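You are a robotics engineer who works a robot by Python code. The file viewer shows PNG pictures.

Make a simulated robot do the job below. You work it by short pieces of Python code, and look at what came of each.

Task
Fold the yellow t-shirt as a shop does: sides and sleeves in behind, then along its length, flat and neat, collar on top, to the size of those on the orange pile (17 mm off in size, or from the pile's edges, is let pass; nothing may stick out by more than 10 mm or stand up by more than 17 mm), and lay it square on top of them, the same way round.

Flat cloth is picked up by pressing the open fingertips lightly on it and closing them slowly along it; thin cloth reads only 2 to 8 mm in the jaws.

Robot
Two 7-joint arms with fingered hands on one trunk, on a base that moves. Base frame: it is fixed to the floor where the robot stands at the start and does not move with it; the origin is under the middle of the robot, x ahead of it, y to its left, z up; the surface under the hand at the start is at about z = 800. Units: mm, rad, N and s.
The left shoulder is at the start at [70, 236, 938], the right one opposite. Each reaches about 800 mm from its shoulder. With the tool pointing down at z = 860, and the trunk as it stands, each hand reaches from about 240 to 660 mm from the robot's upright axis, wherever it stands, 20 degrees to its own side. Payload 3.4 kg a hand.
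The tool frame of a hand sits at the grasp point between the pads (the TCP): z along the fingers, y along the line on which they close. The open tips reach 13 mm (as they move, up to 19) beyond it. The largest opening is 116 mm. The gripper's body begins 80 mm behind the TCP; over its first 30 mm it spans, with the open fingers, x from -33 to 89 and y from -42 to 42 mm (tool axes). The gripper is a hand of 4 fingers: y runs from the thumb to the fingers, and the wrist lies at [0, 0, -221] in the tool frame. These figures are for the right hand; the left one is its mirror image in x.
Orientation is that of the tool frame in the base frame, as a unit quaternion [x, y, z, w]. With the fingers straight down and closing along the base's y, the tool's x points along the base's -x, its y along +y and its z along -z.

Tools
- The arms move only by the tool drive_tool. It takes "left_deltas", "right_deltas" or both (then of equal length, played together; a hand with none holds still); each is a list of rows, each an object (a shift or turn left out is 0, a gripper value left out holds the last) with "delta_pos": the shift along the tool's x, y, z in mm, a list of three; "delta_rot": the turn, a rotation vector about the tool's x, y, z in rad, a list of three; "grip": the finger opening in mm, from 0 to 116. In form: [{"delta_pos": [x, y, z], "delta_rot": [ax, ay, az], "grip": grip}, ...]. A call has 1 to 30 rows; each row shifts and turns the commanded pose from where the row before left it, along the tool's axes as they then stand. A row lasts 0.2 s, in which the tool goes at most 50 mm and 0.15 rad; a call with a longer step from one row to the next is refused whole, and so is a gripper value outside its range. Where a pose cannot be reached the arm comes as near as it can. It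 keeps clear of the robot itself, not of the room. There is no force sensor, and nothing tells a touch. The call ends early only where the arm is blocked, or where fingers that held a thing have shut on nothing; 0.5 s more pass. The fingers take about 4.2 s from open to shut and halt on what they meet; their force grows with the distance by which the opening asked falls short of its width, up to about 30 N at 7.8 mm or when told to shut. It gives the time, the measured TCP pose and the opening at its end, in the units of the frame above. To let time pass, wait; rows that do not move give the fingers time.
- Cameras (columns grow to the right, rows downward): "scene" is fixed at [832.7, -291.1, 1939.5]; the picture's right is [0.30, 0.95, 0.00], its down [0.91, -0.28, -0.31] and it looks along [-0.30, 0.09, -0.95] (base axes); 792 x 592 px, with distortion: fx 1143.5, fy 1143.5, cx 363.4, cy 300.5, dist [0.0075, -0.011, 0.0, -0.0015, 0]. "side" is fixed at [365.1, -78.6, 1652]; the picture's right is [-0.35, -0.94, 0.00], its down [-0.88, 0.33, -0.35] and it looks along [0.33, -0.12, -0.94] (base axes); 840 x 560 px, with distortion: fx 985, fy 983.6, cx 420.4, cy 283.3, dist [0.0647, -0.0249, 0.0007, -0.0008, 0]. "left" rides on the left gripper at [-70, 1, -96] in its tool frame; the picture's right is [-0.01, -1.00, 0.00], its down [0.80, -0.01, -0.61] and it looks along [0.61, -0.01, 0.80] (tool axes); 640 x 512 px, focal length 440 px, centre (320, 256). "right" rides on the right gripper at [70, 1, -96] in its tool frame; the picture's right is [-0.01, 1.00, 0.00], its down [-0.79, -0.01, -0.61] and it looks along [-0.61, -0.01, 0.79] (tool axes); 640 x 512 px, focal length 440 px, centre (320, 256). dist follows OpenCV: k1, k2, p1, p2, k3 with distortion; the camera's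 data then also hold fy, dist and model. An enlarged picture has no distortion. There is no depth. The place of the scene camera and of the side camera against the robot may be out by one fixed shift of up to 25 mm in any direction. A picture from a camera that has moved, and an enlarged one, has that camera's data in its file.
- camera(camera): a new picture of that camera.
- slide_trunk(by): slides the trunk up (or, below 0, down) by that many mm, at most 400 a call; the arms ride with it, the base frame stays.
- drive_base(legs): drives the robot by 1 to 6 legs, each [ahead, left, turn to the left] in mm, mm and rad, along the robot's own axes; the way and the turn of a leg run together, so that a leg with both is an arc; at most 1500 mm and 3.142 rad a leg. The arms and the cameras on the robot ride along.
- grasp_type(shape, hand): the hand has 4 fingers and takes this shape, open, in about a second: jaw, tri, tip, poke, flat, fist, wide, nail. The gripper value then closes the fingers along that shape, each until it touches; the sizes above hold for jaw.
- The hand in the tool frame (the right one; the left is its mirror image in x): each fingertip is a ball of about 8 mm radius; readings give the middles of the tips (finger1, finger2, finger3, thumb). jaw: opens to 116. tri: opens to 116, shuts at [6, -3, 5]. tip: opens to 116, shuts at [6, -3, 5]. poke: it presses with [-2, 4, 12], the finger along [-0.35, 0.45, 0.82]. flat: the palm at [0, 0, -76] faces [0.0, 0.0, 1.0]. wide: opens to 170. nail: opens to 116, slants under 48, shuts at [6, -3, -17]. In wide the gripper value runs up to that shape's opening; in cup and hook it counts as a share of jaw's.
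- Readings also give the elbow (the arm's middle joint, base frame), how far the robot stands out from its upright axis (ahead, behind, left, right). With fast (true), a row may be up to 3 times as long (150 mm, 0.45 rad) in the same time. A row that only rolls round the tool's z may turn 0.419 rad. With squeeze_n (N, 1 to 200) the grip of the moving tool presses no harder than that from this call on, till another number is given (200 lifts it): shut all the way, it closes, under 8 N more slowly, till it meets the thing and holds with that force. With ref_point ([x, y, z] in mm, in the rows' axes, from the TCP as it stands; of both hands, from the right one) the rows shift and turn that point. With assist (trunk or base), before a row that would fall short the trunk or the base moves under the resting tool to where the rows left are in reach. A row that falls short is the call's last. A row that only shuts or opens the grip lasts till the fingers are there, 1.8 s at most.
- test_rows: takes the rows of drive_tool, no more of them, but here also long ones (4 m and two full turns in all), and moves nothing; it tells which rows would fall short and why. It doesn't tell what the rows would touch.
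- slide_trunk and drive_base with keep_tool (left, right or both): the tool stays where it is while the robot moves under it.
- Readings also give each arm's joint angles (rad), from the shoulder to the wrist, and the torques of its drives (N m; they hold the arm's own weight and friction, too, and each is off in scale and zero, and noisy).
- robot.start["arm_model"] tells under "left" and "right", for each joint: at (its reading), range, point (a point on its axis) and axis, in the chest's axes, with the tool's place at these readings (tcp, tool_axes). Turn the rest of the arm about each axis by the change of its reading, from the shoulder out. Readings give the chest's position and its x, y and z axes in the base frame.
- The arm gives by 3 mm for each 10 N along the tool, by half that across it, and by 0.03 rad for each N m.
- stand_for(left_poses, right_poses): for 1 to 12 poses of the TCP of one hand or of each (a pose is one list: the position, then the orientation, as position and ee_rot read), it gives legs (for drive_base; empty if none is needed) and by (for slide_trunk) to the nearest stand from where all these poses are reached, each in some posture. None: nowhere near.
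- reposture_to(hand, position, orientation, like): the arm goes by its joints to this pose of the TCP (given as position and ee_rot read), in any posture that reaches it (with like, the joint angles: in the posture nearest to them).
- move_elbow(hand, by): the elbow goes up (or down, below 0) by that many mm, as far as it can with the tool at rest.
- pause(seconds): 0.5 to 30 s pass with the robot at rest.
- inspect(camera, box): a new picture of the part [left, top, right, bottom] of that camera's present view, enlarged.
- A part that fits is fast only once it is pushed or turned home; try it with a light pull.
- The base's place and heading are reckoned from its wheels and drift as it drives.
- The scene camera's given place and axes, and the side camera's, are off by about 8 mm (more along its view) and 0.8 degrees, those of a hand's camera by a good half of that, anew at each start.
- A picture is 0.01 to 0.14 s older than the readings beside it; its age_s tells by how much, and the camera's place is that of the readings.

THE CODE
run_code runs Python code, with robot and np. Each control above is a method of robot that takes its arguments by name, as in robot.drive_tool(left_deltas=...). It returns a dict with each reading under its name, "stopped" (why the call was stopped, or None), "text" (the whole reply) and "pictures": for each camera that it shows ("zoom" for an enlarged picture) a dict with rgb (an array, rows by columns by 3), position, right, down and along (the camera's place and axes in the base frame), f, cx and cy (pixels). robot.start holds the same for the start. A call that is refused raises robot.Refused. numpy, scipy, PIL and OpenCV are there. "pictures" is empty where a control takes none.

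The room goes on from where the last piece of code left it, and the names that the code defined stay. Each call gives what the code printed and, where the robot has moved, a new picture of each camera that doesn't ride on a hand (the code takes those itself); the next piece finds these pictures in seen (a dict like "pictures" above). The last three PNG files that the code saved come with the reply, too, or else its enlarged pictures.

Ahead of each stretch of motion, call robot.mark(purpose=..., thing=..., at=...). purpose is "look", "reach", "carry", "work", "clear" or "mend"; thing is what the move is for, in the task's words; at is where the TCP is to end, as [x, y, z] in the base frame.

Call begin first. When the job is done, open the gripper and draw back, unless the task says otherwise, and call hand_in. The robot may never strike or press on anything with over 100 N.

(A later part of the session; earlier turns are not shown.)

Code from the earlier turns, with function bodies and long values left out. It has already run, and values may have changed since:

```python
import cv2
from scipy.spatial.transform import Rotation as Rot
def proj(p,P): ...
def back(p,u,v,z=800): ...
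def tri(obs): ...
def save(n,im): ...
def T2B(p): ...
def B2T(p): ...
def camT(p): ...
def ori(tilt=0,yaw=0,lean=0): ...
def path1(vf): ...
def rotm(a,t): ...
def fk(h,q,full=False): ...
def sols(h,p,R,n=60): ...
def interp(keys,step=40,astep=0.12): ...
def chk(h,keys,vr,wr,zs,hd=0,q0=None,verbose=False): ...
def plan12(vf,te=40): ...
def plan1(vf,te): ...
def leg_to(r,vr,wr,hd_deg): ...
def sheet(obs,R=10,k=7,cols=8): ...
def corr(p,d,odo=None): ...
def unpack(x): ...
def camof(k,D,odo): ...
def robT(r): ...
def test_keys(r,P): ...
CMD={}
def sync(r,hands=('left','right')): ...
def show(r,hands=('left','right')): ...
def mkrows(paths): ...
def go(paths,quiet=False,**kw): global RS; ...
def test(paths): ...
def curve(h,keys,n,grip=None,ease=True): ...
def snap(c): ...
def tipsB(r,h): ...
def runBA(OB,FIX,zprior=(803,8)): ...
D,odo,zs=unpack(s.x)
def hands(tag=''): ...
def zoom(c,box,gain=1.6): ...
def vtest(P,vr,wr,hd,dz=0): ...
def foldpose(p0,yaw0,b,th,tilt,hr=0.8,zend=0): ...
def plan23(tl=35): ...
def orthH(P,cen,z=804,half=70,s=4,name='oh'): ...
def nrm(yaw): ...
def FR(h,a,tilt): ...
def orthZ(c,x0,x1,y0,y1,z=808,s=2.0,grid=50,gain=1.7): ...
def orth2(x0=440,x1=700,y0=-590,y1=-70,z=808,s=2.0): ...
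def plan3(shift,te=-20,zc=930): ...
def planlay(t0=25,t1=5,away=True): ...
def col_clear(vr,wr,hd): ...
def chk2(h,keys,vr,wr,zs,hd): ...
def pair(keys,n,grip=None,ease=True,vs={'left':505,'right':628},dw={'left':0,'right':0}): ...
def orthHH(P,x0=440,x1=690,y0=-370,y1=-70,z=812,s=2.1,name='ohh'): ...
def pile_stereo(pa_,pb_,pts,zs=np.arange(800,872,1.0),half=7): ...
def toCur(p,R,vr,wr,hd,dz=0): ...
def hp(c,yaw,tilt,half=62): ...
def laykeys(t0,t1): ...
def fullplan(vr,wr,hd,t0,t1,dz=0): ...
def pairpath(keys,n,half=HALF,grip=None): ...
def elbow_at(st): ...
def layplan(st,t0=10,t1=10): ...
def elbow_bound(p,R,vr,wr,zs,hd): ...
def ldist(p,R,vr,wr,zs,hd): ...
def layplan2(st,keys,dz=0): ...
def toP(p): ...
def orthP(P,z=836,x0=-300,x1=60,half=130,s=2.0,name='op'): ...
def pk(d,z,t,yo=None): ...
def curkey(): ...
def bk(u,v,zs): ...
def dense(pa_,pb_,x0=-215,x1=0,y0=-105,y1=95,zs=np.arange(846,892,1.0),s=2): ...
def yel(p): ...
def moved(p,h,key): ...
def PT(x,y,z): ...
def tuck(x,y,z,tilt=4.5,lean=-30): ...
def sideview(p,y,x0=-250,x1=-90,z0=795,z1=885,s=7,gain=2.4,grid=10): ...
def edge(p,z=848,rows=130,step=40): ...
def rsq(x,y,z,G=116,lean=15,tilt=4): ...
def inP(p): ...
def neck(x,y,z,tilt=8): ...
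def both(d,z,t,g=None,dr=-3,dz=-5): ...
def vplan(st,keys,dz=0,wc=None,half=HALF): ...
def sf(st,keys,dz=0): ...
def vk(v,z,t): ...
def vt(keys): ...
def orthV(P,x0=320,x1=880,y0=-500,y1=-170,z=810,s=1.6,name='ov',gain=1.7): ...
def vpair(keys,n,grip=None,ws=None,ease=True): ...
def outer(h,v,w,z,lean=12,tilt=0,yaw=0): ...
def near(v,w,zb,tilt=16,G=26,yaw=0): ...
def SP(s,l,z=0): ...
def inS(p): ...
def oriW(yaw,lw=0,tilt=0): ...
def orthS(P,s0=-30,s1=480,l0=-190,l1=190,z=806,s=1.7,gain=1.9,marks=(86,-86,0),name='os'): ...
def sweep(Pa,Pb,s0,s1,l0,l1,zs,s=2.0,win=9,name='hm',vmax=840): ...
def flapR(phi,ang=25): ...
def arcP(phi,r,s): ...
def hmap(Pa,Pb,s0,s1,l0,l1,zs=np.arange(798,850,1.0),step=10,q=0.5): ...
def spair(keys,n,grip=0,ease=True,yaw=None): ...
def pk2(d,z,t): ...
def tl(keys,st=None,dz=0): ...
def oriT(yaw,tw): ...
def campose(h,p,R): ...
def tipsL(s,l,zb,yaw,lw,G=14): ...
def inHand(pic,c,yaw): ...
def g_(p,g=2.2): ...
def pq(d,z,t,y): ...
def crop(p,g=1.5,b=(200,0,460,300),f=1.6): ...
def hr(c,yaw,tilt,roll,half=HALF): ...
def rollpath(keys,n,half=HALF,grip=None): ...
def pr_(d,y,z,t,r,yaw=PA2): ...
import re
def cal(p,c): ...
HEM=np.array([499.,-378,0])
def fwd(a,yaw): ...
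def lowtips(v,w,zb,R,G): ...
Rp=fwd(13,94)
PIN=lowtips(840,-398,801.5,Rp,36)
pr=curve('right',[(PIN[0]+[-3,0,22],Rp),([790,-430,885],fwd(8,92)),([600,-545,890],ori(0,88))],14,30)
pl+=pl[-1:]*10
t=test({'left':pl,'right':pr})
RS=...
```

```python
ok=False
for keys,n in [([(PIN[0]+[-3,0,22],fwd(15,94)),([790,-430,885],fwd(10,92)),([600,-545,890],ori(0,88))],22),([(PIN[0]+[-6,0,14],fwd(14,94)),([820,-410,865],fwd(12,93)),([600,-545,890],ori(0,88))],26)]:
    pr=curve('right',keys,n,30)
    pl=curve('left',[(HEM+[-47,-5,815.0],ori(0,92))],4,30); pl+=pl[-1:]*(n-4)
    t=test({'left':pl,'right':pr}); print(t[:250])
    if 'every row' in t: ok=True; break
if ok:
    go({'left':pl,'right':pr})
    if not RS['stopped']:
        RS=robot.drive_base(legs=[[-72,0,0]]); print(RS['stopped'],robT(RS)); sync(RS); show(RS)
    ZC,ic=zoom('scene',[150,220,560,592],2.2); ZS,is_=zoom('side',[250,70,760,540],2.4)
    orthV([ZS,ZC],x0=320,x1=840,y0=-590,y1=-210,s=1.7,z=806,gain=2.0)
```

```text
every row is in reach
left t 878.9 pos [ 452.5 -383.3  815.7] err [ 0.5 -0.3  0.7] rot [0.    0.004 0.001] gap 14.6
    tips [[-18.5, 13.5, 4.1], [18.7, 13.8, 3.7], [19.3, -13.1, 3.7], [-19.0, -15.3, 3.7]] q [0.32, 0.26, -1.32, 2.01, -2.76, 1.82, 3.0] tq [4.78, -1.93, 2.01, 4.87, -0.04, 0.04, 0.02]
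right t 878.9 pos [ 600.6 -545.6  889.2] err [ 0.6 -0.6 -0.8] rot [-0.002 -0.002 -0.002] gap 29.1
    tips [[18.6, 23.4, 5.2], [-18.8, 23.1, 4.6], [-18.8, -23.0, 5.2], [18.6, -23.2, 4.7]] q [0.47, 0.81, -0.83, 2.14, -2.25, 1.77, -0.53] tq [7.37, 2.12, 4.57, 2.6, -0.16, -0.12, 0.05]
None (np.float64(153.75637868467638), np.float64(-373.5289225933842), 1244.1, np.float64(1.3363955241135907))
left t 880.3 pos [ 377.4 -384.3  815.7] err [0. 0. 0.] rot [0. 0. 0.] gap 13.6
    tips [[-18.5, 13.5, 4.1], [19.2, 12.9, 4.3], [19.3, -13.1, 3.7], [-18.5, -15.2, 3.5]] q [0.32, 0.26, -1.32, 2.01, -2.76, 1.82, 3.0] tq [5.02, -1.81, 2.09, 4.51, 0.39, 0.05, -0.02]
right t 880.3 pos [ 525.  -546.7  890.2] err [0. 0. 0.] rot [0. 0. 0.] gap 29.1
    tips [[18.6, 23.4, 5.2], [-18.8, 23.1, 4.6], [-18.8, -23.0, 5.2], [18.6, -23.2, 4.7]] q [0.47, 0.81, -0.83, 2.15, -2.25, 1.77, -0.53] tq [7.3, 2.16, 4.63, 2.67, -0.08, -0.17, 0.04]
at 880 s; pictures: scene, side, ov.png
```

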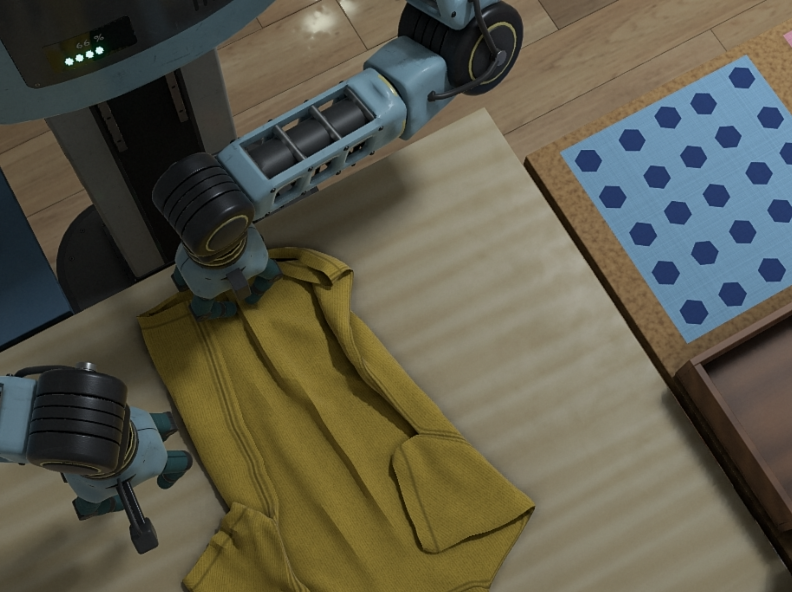

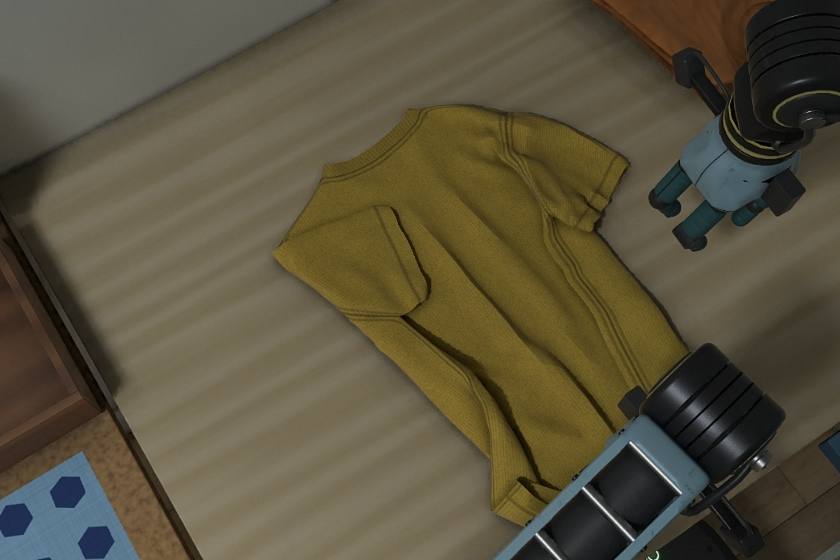

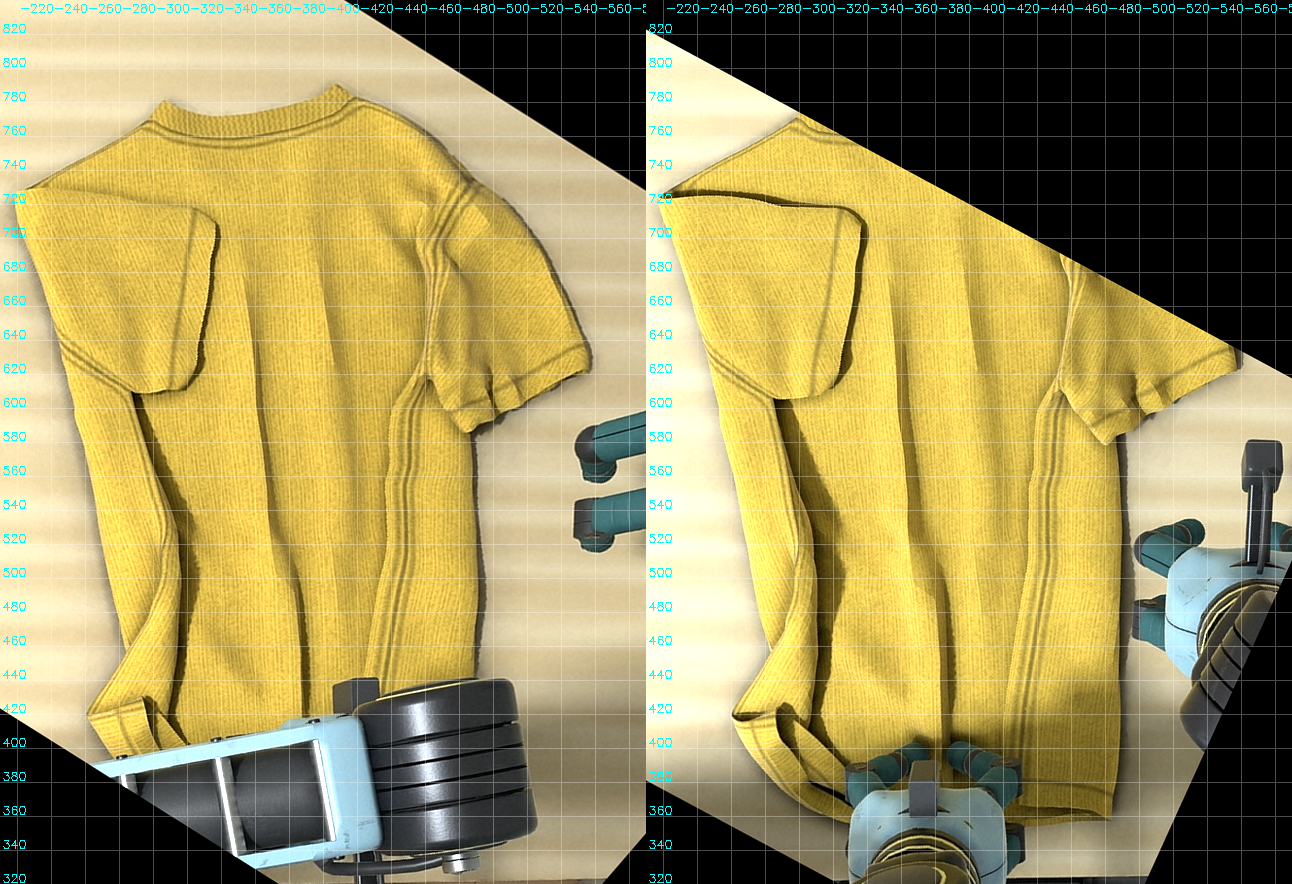

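```python
robot.mark(purpose='mend',thing='yellow t-shirt, smooth the ridges out of its back',at=T2B([535,-296,816]).tolist())
p,R=CMD['left']
pl=[(p+[0,dw,dz],R,38) for dw,dz in ((0,-0.3),(1,-0.3),(2,-0.3),(3,-0.2),(4,-0.2),(4.1,-0.1))]
CM0=dict(CMD); CMD['left']=pl[-1][:2]
TL=np.array([535.,-308,0]); TR=np.array([540.,-447,0])
pl+=curve('left',[(p+[2,5,28],ori(0,86)),([460,-335,880],ori(0,42)),(TL+[-5,0,856],ori(0,7)),(TL+[0,0,816.8],ori(0,4))],21,84)
CMD.update(CM0)
pr=[CMD['right']+(30,)]*0+curve('right',[([545,-520,890],ori(0,50)),(TR+[2,-12,868],ori(0,10)),(TR+[0,0,840],ori(0,4)),(TR+[0,0,816.6],ori(0,4))],27,84)
t=test({'left':pl,'right':pr}); print(t)
if 'every row' in t:
    go({'left':pl,'right':pr}); P3=hands()
```

```text
every row is in reach
left t 886.2 pos [ 535.7 -307.1  817. ] err [0.7 0.9 0.2] rot [ 0.002  0.001 -0.003] gap 83.8
    tips [[-19.3, 49.5, 4.9], [19.1, 49.9, 5.2], [18.8, -50.1, 5.7], [-19.8, -49.4, 5.3]] q [0.91, 0.49, -1.48, 1.77, -2.19, 1.46, 1.34] tq [10.91, -0.85, 4.73, 3.0, -0.27, 0.18, -0.03]
right t 886.2 pos [ 540.8 -446.2  817.2] err [0.8 0.8 0.6] rot [-0.001  0.002 -0.001] gap 84.6
    tips [[18.3, 50.7, 5.6], [-19.5, 49.3, 5.1], [-18.9, -50.4, 5.4], [18.7, -49.7, 4.8]] q [0.56, 0.47, -1.09, 1.81, -2.43, 1.66, 1.02] tq [6.78, -0.22, 3.51, 2.78, -0.14, -0.13, 0.08]
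at 886 s; pictures: scene, side, hands.png
```

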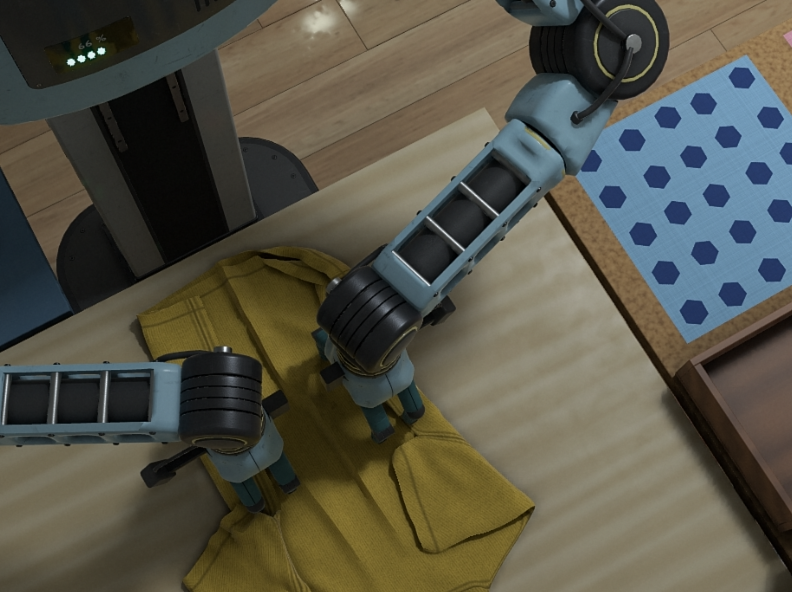

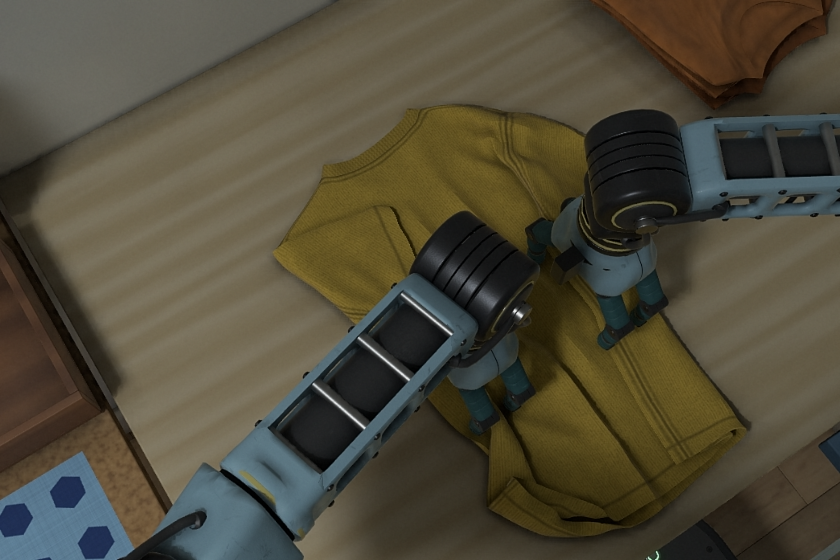

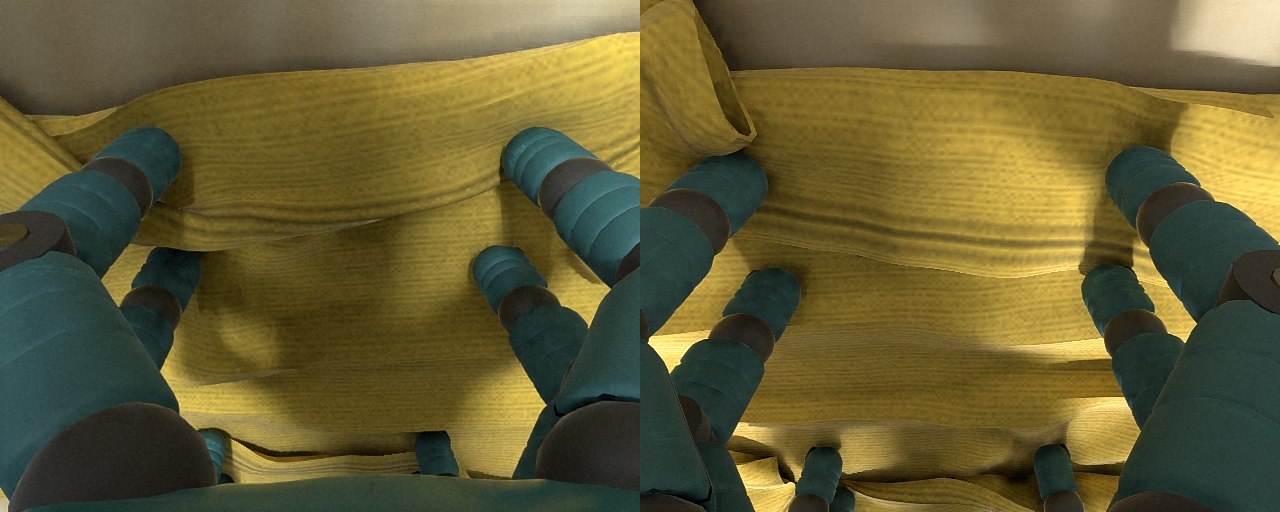

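```python
pl=[(TL+[0,d,z],ori(0,4),None) for d,z in ((0,815.8),(2,815.6),(5,815.6),(8,815.6),(11,815.6),(12,815.7))]
pr=[(TR+[0,-d,z],ori(0,4),None) for d,z in ((0,815.5),(2,815.3),(5,815.3),(8,815.3),(11,815.3),(12,815.4))]
go({'left':pl,'right':pr}); Pa=hands('a')
pl=curve('left',[(TL+[0,13,846],ori(0,4)),([520,-235,885],ori(0,4)),([490,-170,892],ori(0,4))],12,26)
pr=curve('right',[(TR+[0,-13,846],ori(0,4)),([540,-520,885],ori(0,0)),([520,-600,892],ori(0,-10))],12,26)
pl=[(p,R,84 if i<3 else 26) for i,(p,R,g) in enumerate(pl)]; pr=[(p,R,84 if i<3 else 26) for i,(p,R,g) in enumerate(pr)]
t=test({'left':pl,'right':pr}); print(t)
if 'every row' in t:
    go({'left':pl,'right':pr})
    ZC,ic=zoom('scene',[120,220,560,592],2.2); ZS,is_=zoom('side',[250,70,770,550],2.4)
    orthV([ZS,ZC],x0=320,x1=820,y0=-590,y1=-200,s=1.75,z=806,gain=2.0)
```

```text
left t 888.1 pos [ 535.7 -296.   815.7] err [ 0.7 -0.   0. ] rot [-0.    -0.003 -0.005] gap 84.2
    tips [[-18.4, 51.7, 6.3], [19.1, 49.9, 5.2], [18.8, -50.1, 5.7], [-17.9, -49.4, 4.3]] q [0.9, 0.53, -1.48, 1.79, -2.19, 1.45, 1.32] tq [9.88, 0.22, 4.47, 2.11, -0.18, 0.36, 0.01]
right t 888.1 pos [ 540.5 -457.6  816.2] err [0.5 1.4 0.8] rot [-0.003  0.    -0.001] gap 83.4
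    tips [[18.3, 50.7, 5.6], [-18.8, 50.1, 3.7], [-18.9, -50.4, 5.4], [18.7, -49.7, 4.8]] q [0.56, 0.51, -1.08, 1.82, -2.42, 1.64, 1.0] tq [6.67, 1.59, 3.43, 1.97, -0.37, 0.24, 0.08]
every row is in reach
left t 891.1 pos [ 490.5 -169.1  891. ] err [ 0.5  0.9 -1. ] rot [ 0.     0.003 -0.003] gap 25.0
    tips [[-18.7, 21.0, 5.2], [18.5, 19.7, 4.9], [19.1, -20.1, 4.7], [-17.8, -20.2, 4.2]] q [0.91, 1.08, -1.36, 2.26, -2.04, 1.48, 1.22] tq [8.28, 1.05, 4.73, 2.26, -0.09, 0.15, -0.03]
right t 891.1 pos [ 520.9 -599.4  892.1] err [0.9 0.6 0.1] rot [ 0.001 -0.002 -0.001] gap 26.4
    tips [[18.7, 20.2, 3.9], [-18.7, 21.6, 4.2], [-19.2, -20.9, 4.0], [18.6, -21.2, 4.1]] q [0.38, 1.01, -0.73, 2.2, -2.15, 1.66, 1.1] tq [6.71, 3.95, 4.82, 2.09, -0.11, 0.02, 0.04]
at 891 s; pictures: scene, side, handsa.png, ov.png
```

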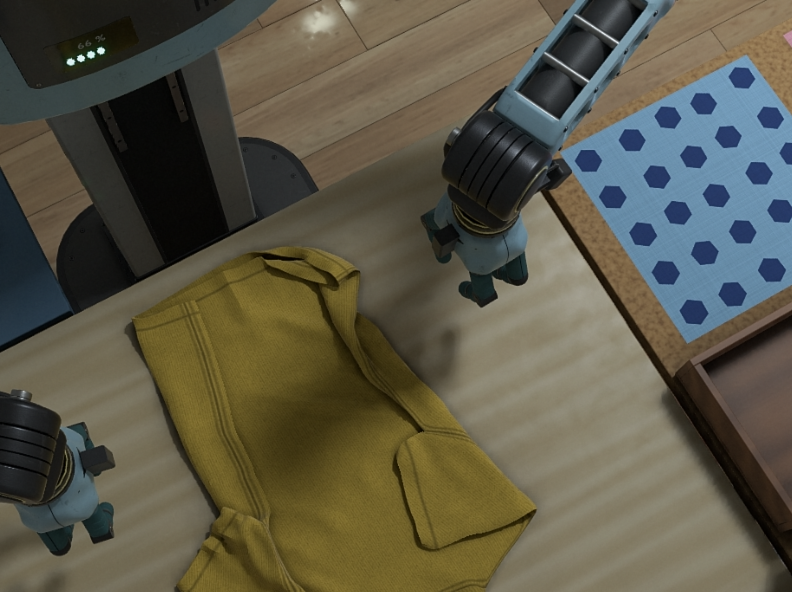

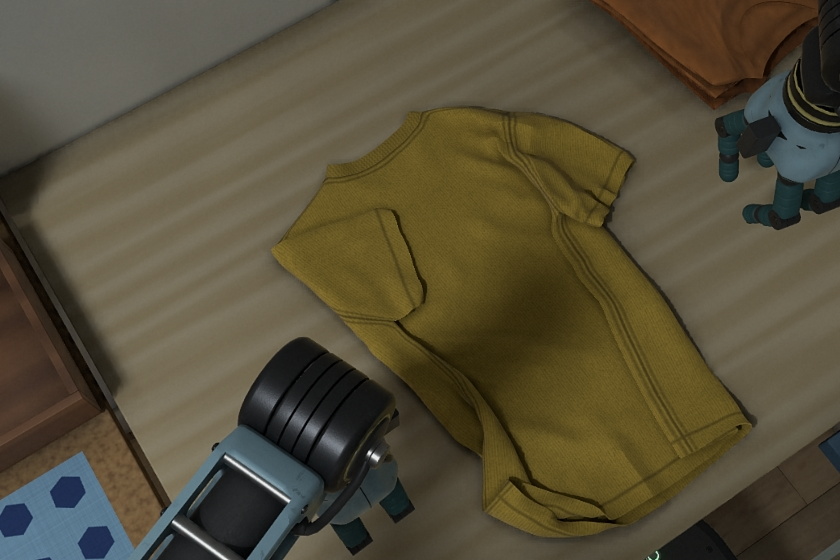

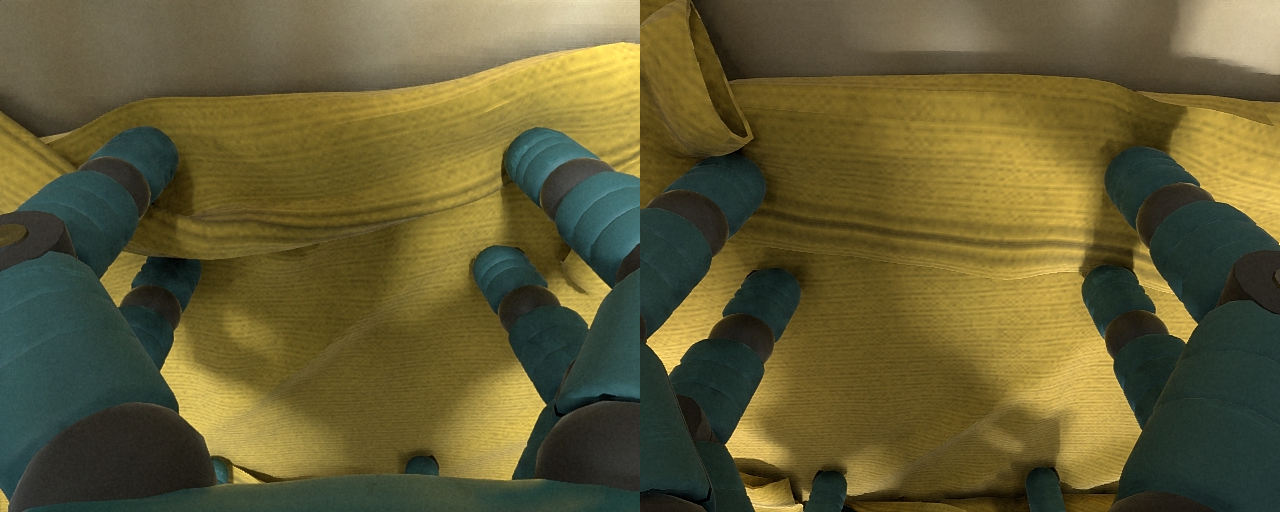

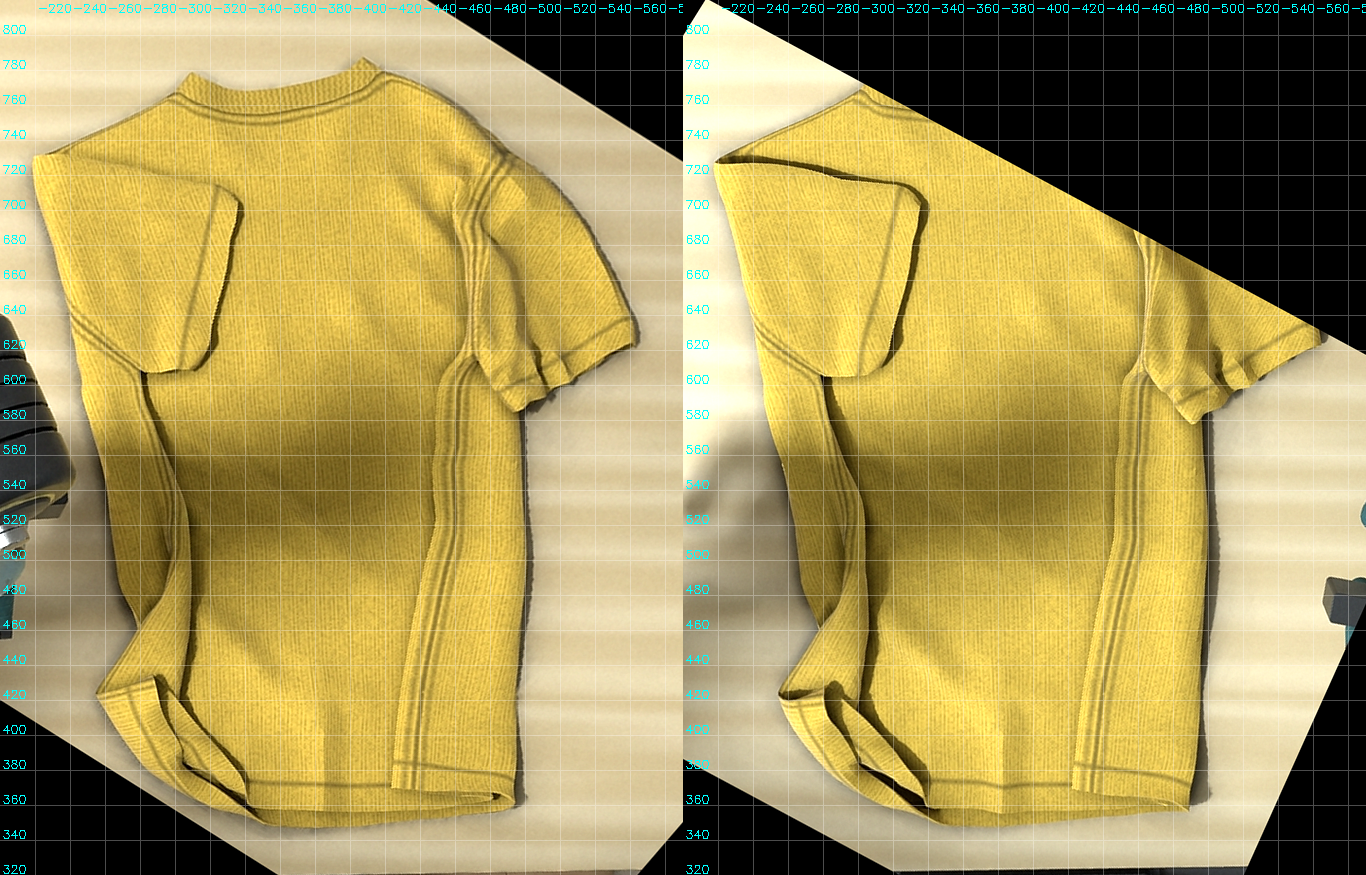

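```python
C0=np.array([783.,-359,0]); AX=5.3; ea=nrm(AX); el=nrm(AX+90)
Z1,i1=zoom('side',[465,430,645,550],2.8); Z2,i2=zoom('scene',[235,230,405,357],2.4)
save('z1',i1); save('z2',i2)
```

```text
at 891 s; pictures: z1.png, z2.png
```

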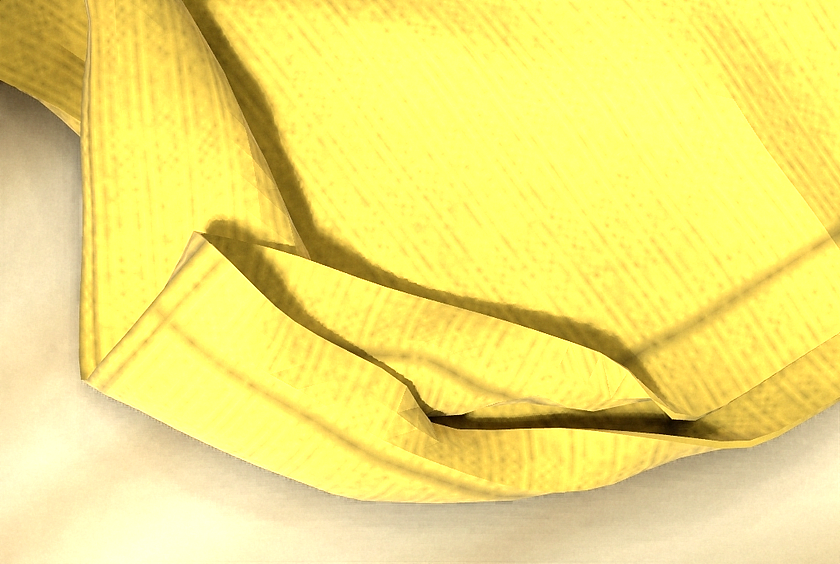

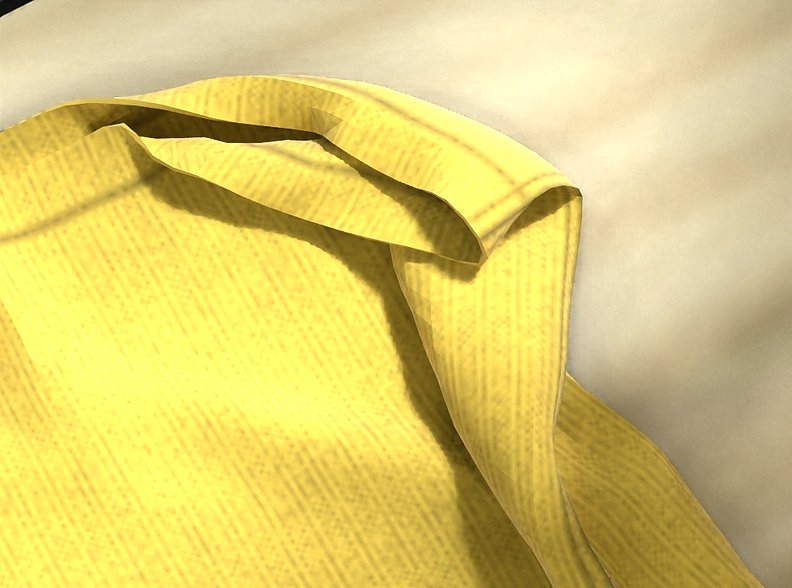

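```python
for nm,a,b in [('corner',(195,232),(482,263)),('P2',(83,380),(580,192)),('edge',(430,418),(325,135)),('stitchx',(162,307),(510,192)),('back hem',(680,417),(123,124)),('ridge',(305,255),(392,243))]:
    print(nm,tri([(Z1,)+a,(Z2,)+b]))
```

```text
corner (array([ 433.232, -284.207,  820.814]), [0.1527577024121159, 0.15275770241220732])
P2 (array([ 423.621, -254.262,  804.605]), [0.510518134642894, 0.5105181346429197])
edge (array([ 385.054, -301.387,  811.788]), [2.0016268652927858, 2.001626865292789])
stitchx (array([ 424.138, -271.249,  828.36 ]), [0.6450519921409554, 0.6450519921410252])
back hem (array([ 360.863, -340.261,  810.869]), [1.4006274945613395, 1.4006274945613433])
ridge (array([ 419.136, -299.307,  819.057]), [0.23016600602598034, 0.23016600602594336])
at 891 s; pictures: none, as the robot has not moved
```

```python
robot.mark(purpose='mend',thing='yellow t-shirt, stroke its rolled left hem corner open',at=T2B([345,-238,818]).tolist())
Rs=ori(-14,-58); PR=np.array([452.,-452,0]); Rr=ori(0,4,7)
pl=curve('left',[([455,-270,885],ori(-6,-32)),([434,-318,858],ori(-13,-56)),([428,-316,826],Rs)],14,0)
pr=curve('right',[([480,-520,880],ori(0,-2,4)),(PR+[2,-6,846],Rr),(PR+[0,0,818.0],Rr)],14,50)
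CM0=dict(CMD); CMD['left']=pl[-1][:2]
st=curve('left',[([418,-303,823.5],Rs),([392,-277,821],ori(-14,-52)),([365,-256,818.5],ori(-12,-46)),([342,-236,817.5],ori(-10,-42)),([333,-225,826],ori(-9,-40))],13,0)
CMD.update(CM0)
t=test({'left':pl+st,'right':pr+pr[-1:]*len(st)}); print(t)
if 'every row' in t:
    go({'left':pl,'right':pr}); Pa=hands('a')
    go({'left':st})
    go({'left':curve('left',[([338,-212,850],ori(-6,-42)),([360,-195,878],ori(0,-50))],5,26)})
    Z1,i1=zoom('side',[420,380,700,560],2.8); Z2,i2=zoom('scene',[200,170,470,400],2.2)
    save('z1',i1); save('z2',i2)
```

```text
every row is in reach
left t 894.5 pos [ 428.6 -315.6  826. ] err [ 0.6  0.4 -0. ] rot [-0.006  0.003  0.002] gap 0.0
    tips [[-18.6, 5.9, 3.8], [19.1, 4.8, 4.2], [18.9, -6.2, 4.7], [-18.0, -5.1, 4.6]] q [0.97, 0.37, -1.69, 1.91, -2.08, 1.66, 0.58] tq [9.54, -1.24, 5.06, 3.45, 0.0, 0.12, 0.05]
right t 894.5 pos [ 452.8 -452.1  819.1] err [ 0.8 -0.1  1.1] rot [-0.004 -0.001 -0.   ] gap 50.2
    tips [[18.9, 31.4, 4.2], [-19.1, 32.9, 4.2], [-18.7, -32.2, 4.0], [19.1, -33.2, 3.9]] q [0.34, 0.66, -1.08, 2.14, -2.48, 1.57, 1.12] tq [4.35, 0.95, 2.36, 2.99, 0.13, -0.2, 0.07]
left t 897.8 pos [ 334.5 -224.   825.6] err [ 1.5  1.  -0.4] rot [-0.002 -0.002  0.001] gap 0.0
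    tips [[-18.9, 5.8, 3.0], [19.1, 4.8, 4.2], [18.9, -5.0, 4.2], [-18.3, -5.1, 3.6]] q [0.84, 0.84, -1.8, 2.39, -2.35, 1.54, 0.94] tq [6.79, 0.22, 3.1, 3.97, 0.2, 0.24, -0.05]
left t 899.0 pos [ 340.6 -209.7  850.9] err [-19.4 -14.7 -27.1] rot [0.067 0.072 0.134] gap 28.6
    tips [[-18.5, 22.2, 4.6], [18.9, 22.7, 5.4], [18.6, -21.3, 4.5], [-18.3, -22.1, 4.3]] q [0.88, 0.96, -1.79, 2.51, -2.36, 1.52, 0.87] tq [6.03, 1.09, 3.24, 4.42, 0.13, 0.3, 0.02]
at 899 s; pictures: scene, side, handsa.png, z1.png, z2.png
```

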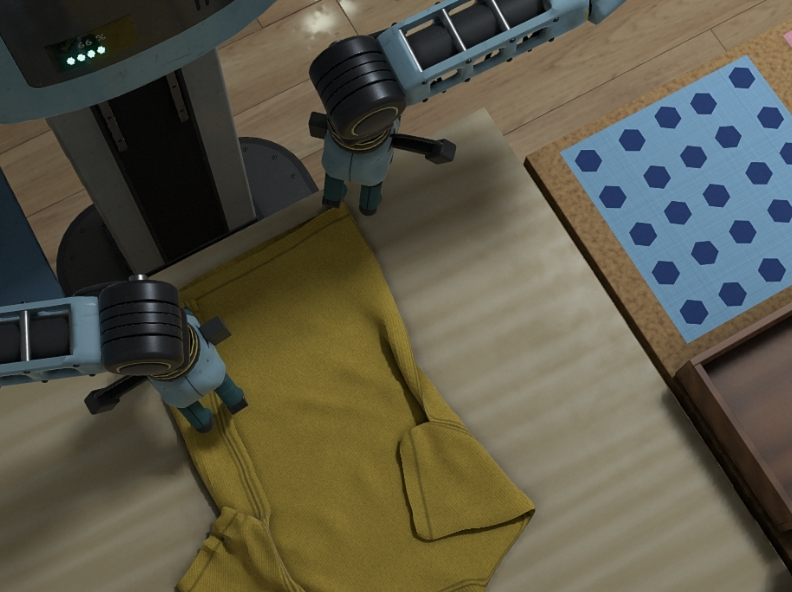

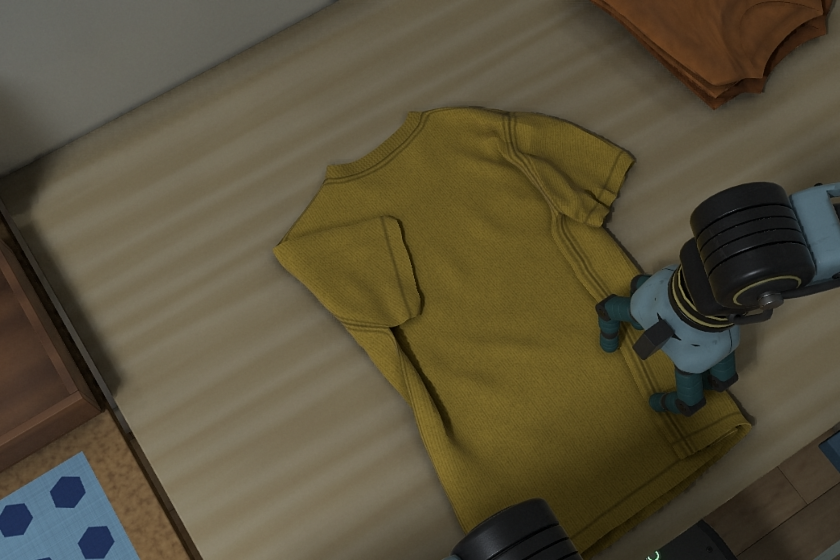

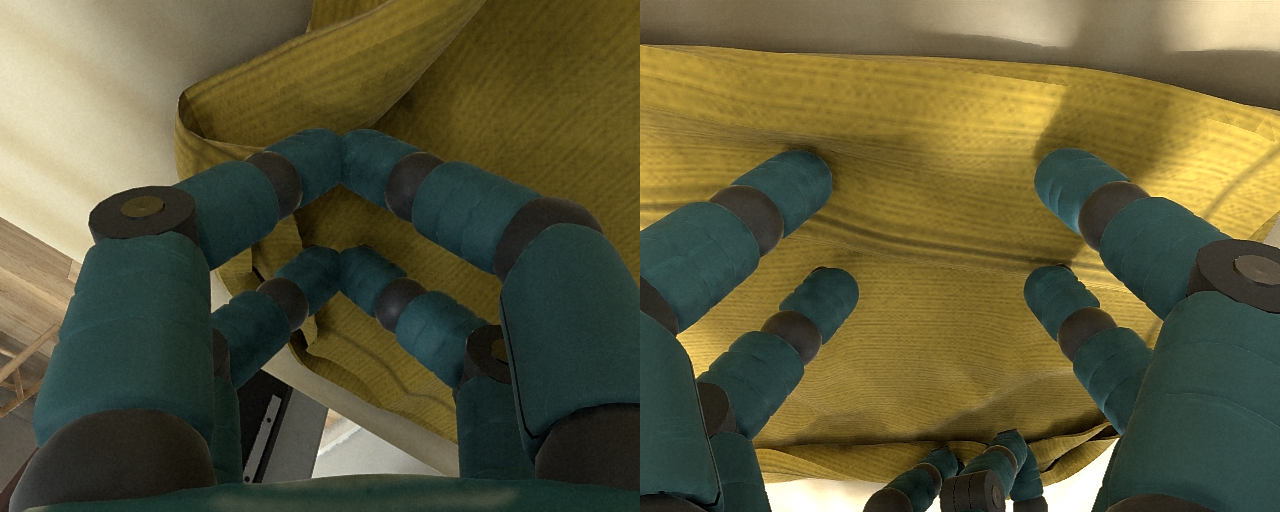

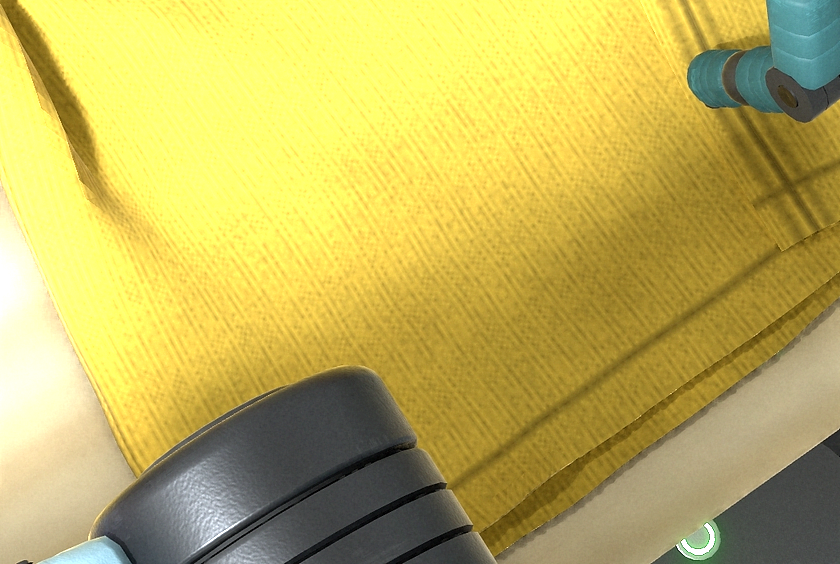

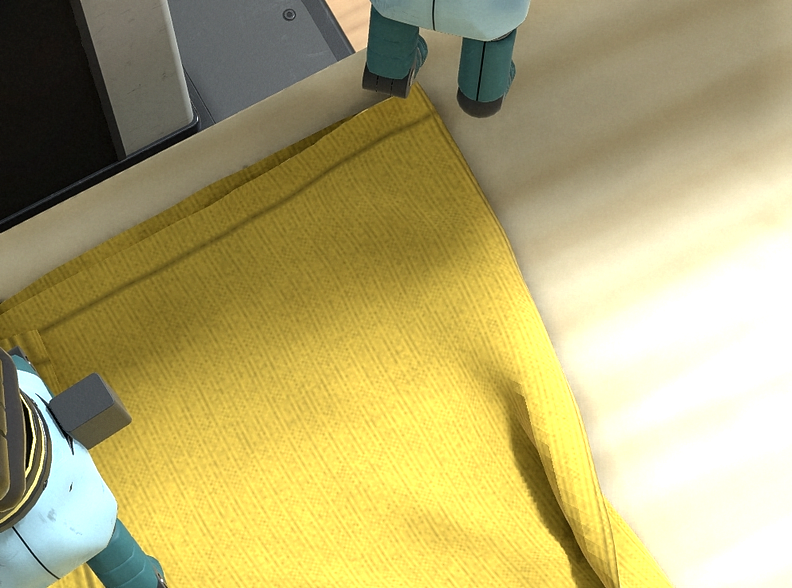

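```python
print(RS['text'][-700:])
ZC,ic=zoom('scene',[120,180,560,592],2.2); ZS,is_=zoom('side',[250,70,770,560],2.4); L_=snap('left')
orthV([ZS,ZC],x0=300,x1=820,y0=-590,y1=-190,s=1.7,z=804,gain=2.0)
save('l',np.clip(L_['rgb']*1.6,0,255).astype(np.uint8))
```

```text
-344.4, 819.1]
right_ee_rot: [0.799, -0.598, -0.046, -0.036]
right_finger_gap: 49.8
right_shape: jaw
right_fingertips: [[18.2, 32.6, 4.8], [-19.1, 32.9, 4.2], [-18.7, -32.2, 4.0], [18.7, -32.9, 4.8]]
right_joint angles: [0.344, 0.661, -1.077, 2.138, -2.482, 1.567, 1.121]
right_joint torques: [4.26, 1.27, 2.84, 2.7, -0.03, -0.11, 0.09]
right_elbow: [478.0, -667.0, 1031.0]
left joints allow a turn about the tool's z of: [4.363, -2.793]
trunk travel left (down, up): [-751.0, 189.0]
robot x, y, heading: [229.7, -332.2, 0.238]
stands out: [360.0, 260.0, 510.0, 460.0]
chest position: [234.3, -329.8, 1244.3]
chest axes: [[0.9729, 0.2311, -0.0013], [-0.2311, 0.9729, -0.0003], [0.0012, 0.0006, 1.0]]
at 899 s; pictures: ov.png, l.png
```

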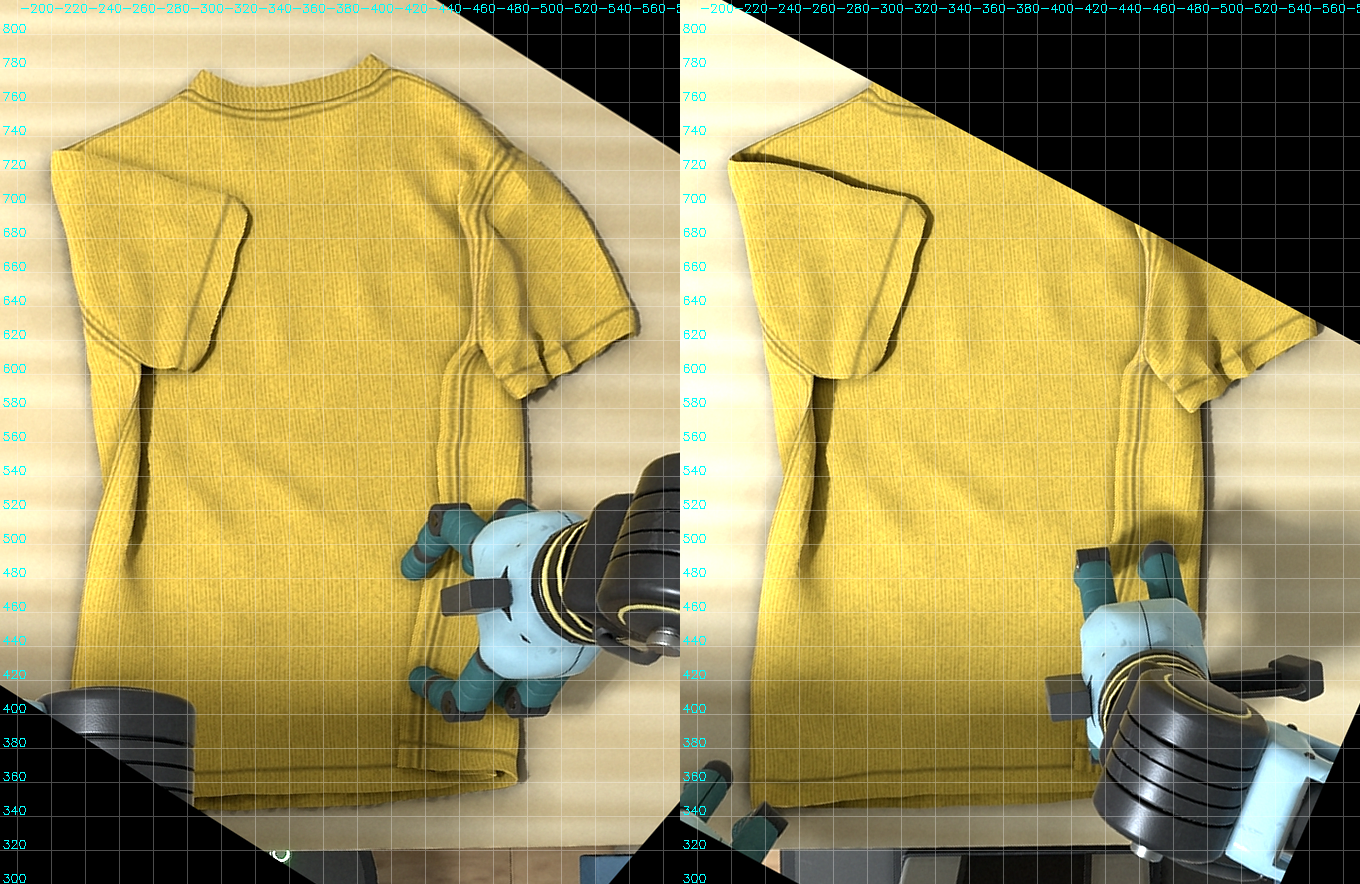

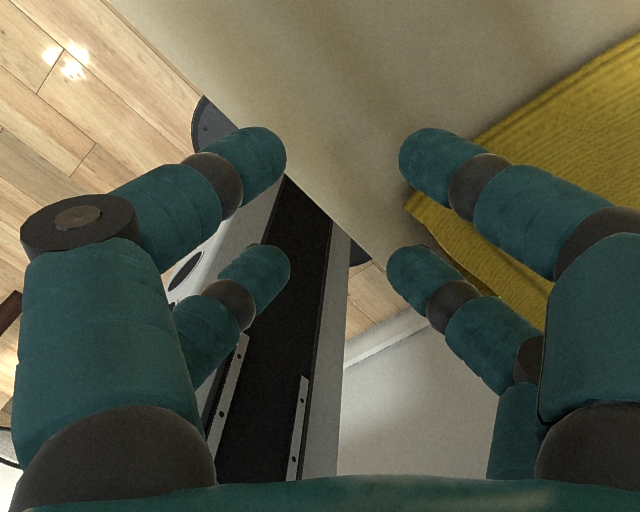

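```python
print([l for l in RS['text'].split('\n') if not re.match(r'(left|right)_|chest|robot x|trunk|stands|time|at ',l)])
print(RS['text'][:300]); print(RS.keys())
print('corner by left camera',back(L_,404,207,802), 'seam',back(L_,640,33,802))
```

```text
['left hand out of reach, approached as far as the arm can: row 3 (row 3: joint 4 at its end (1 is at the shoulder); short by 17.0 mm and 0.07 rad)', "left joints allow a turn about the tool's z of: [4.363, -2.793]"]
time: 899.0
left_position: [377.4, -132.3, 850.9]
left_ee_rot: [-0.499, 0.865, 0.041, -0.027]
left_finger_gap: 28.6
left_shape: jaw
left_fingertips: [[-18.5, 22.2, 4.6], [18.9, 22.7, 5.4], [18.6, -21.3, 4.5], [-18.3, -22.1, 4.3]]
left_joint angles: [0.881, 0.965, -1.787, 2.51, -2.363, 1.522, 0.874]

dict_keys(['stopped', 'text', 'time', 'left_position', 'left_ee_rot', 'left_finger_gap', 'left_shape', 'left_fingertips', 'left_joint angles', 'left_joint torques', 'left_elbow', 'left hand out of reach, approached as far as the arm can', 'right_position', 'right_ee_rot', 'right_finger_gap', 'right_shape', 'right_fingertips', 'right_joint angles', 'right_joint torques', 'right_elbow', "left joints allow a turn about the tool's z of", 'trunk travel left (down, up)', 'robot x, y, heading', 'stands out', 'chest position', 'chest axes', 'pictures'])
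corner by left camera [ 343.454 -240.174  802.   ] seam [ 430.406 -234.692  802.   ]
at 899 s; pictures: none, as the robot has not moved
```

```python
sync(RS,['left'])
def tipcheck(c,box,hs=('left','right'),gain=2.4):
    Z,im=zoom(c,box,gain); im=np.ascontiguousarray(im)
    for h in hs:
        for X in tipsB(RS,h):
            X=B2T(X); uv=proj(Z,X[None,None])[0,0]; d=np.linalg.norm(X-Z['position'])
            if np.isfinite(uv).all(): cv2.circle(im,(int(uv[0]),int(uv[1])),int(8*Z['f']/d),(255,0,0),1)
    return Z,im
Za,ia=tipcheck('side',[580,280,760,430]); save('z1',ia)
Zb,ib=tipcheck('scene',[300,160,420,250]); save('z2',ib)
print(Za['f'],np.linalg.norm(B2T(RS['right_position'])-Za['position']))
```

```text
3710.3 899.1790720953546
at 899 s; pictures: z1.png, z2.png
```

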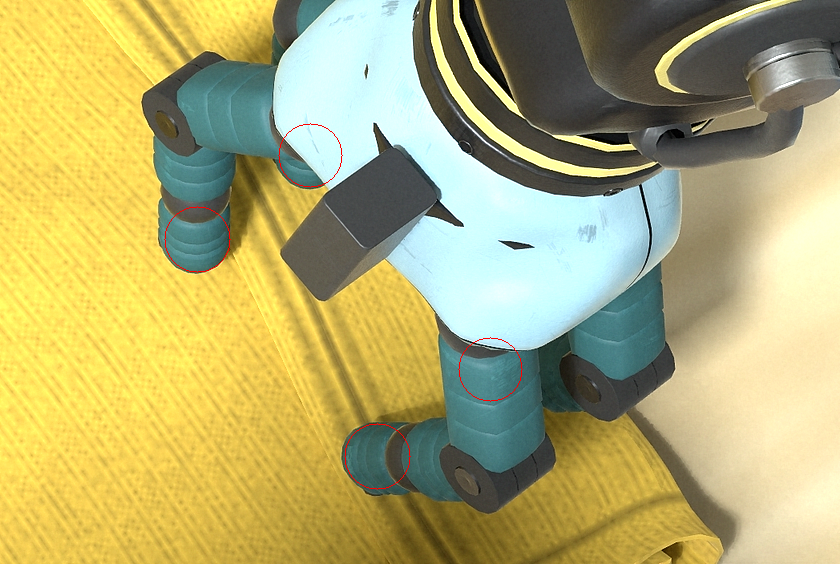

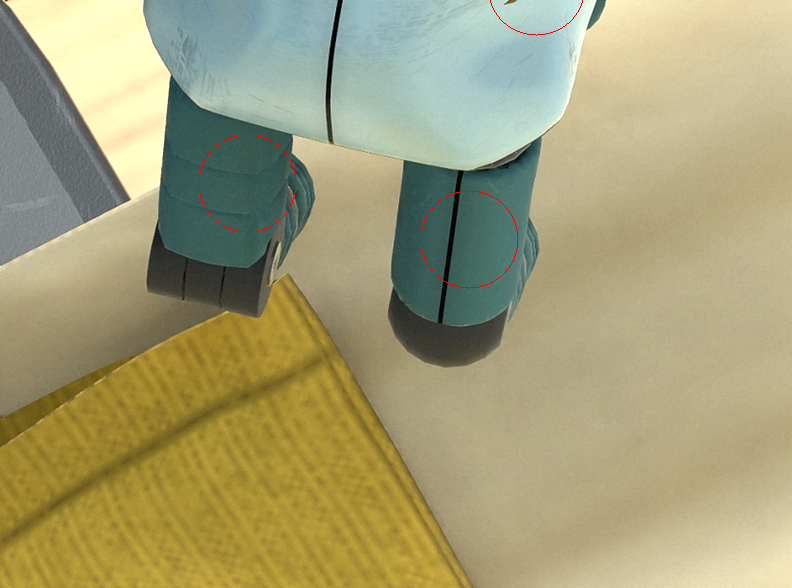

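```python
OFFS={'side':np.array([1.,7,0]),'scene':np.array([1.,4,0])}
def cal(p,c):
    q=camT(corr(p,D[c]))
    if c in OFFS: q['position']=np.array(q['position'])+OFFS[c]
    return q
AX=5.6; ea=nrm(AX); el=nrm(AX+90)
print('corner',inS([344,-238]),'cuff',inS([695,-337]),inS([601,-302]),'armpit',inS([604,-273]),'shoulder',inS([730,-220]))
GL=np.array([376.,-244.5,0]); RL=ori(0,-87); GR=np.array([651.,-312,0]); RR=ori(0,70)
robot.mark(purpose='reach',thing='left hem corner and left cuff of the yellow t-shirt',at=T2B(GL+[0,0,814]).tolist())
pl=curve('left',[([362,-232,852],ori(-2,-66)),(GL+[0,0,846],RL)],17,26)
pr=curve('right',[(PR+[2,-3,842],Rr),([520,-420,884],ori(0,30,2)),(GR+[-14,-14,872],ori(0,64)),(GR+[0,0,848],RR)],17,26)
pr=[(p,R,50 if i<3 else 26) for i,(p,R,g) in enumerate(pr)]
fl=[(GL+[0,0,814],RL),(SP(404,82,864),ori(0,-86)),(SP(405,27,823),ori(0,-85))]
fr=[(GR+[0,0,818],RR),(SP(142,20,872),ori(0,68)),(SP(148,-33,824),ori(0,66))]
t=test({'left':pl+fl,'right':pr+fr}); print(t)
if 'every row' in t:
    go({'left':pl,'right':pr}); P3=hands(); orthH(P3,{'left':GL,'right':GR},z=806)
```

```text
corner [425.1 163.3] cuff [85.4 30.5] [175.6  74.5] armpit [169.8 103.1] shoulder [ 39.2 143.5]
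every row is in reach
left t 903.6 pos [ 376.  -245.5  845.8] err [ 0.  -1.  -0.2] rot [ 0.006 -0.002 -0.002] gap 26.7
    tips [[-19.4, 21.3, 4.8], [18.8, 21.3, 5.3], [18.8, -21.4, 4.2], [-17.5, -20.8, 5.1]] q [1.04, 0.82, -1.89, 2.43, -2.35, 1.43, 0.19] tq [6.67, -0.51, 3.42, 3.81, -0.19, 0.03, 0.01]
right t 903.6 pos [ 652.  -312.   847.5] err [ 1.   0.  -0.5] rot [-0.002  0.007  0.   ] gap 25.4
    tips [[18.7, 20.3, 5.8], [-18.8, 20.0, 5.3], [-19.3, -21.1, 3.7], [19.3, -20.7, 5.0]] q [1.02, -0.09, -1.27, 0.94, -2.21, 1.5, -0.24] tq [11.38, -3.02, 4.05, 2.88, -0.11, -0.07, 0.07]
at 904 s; pictures: scene, side, hands.png, oh.png
```

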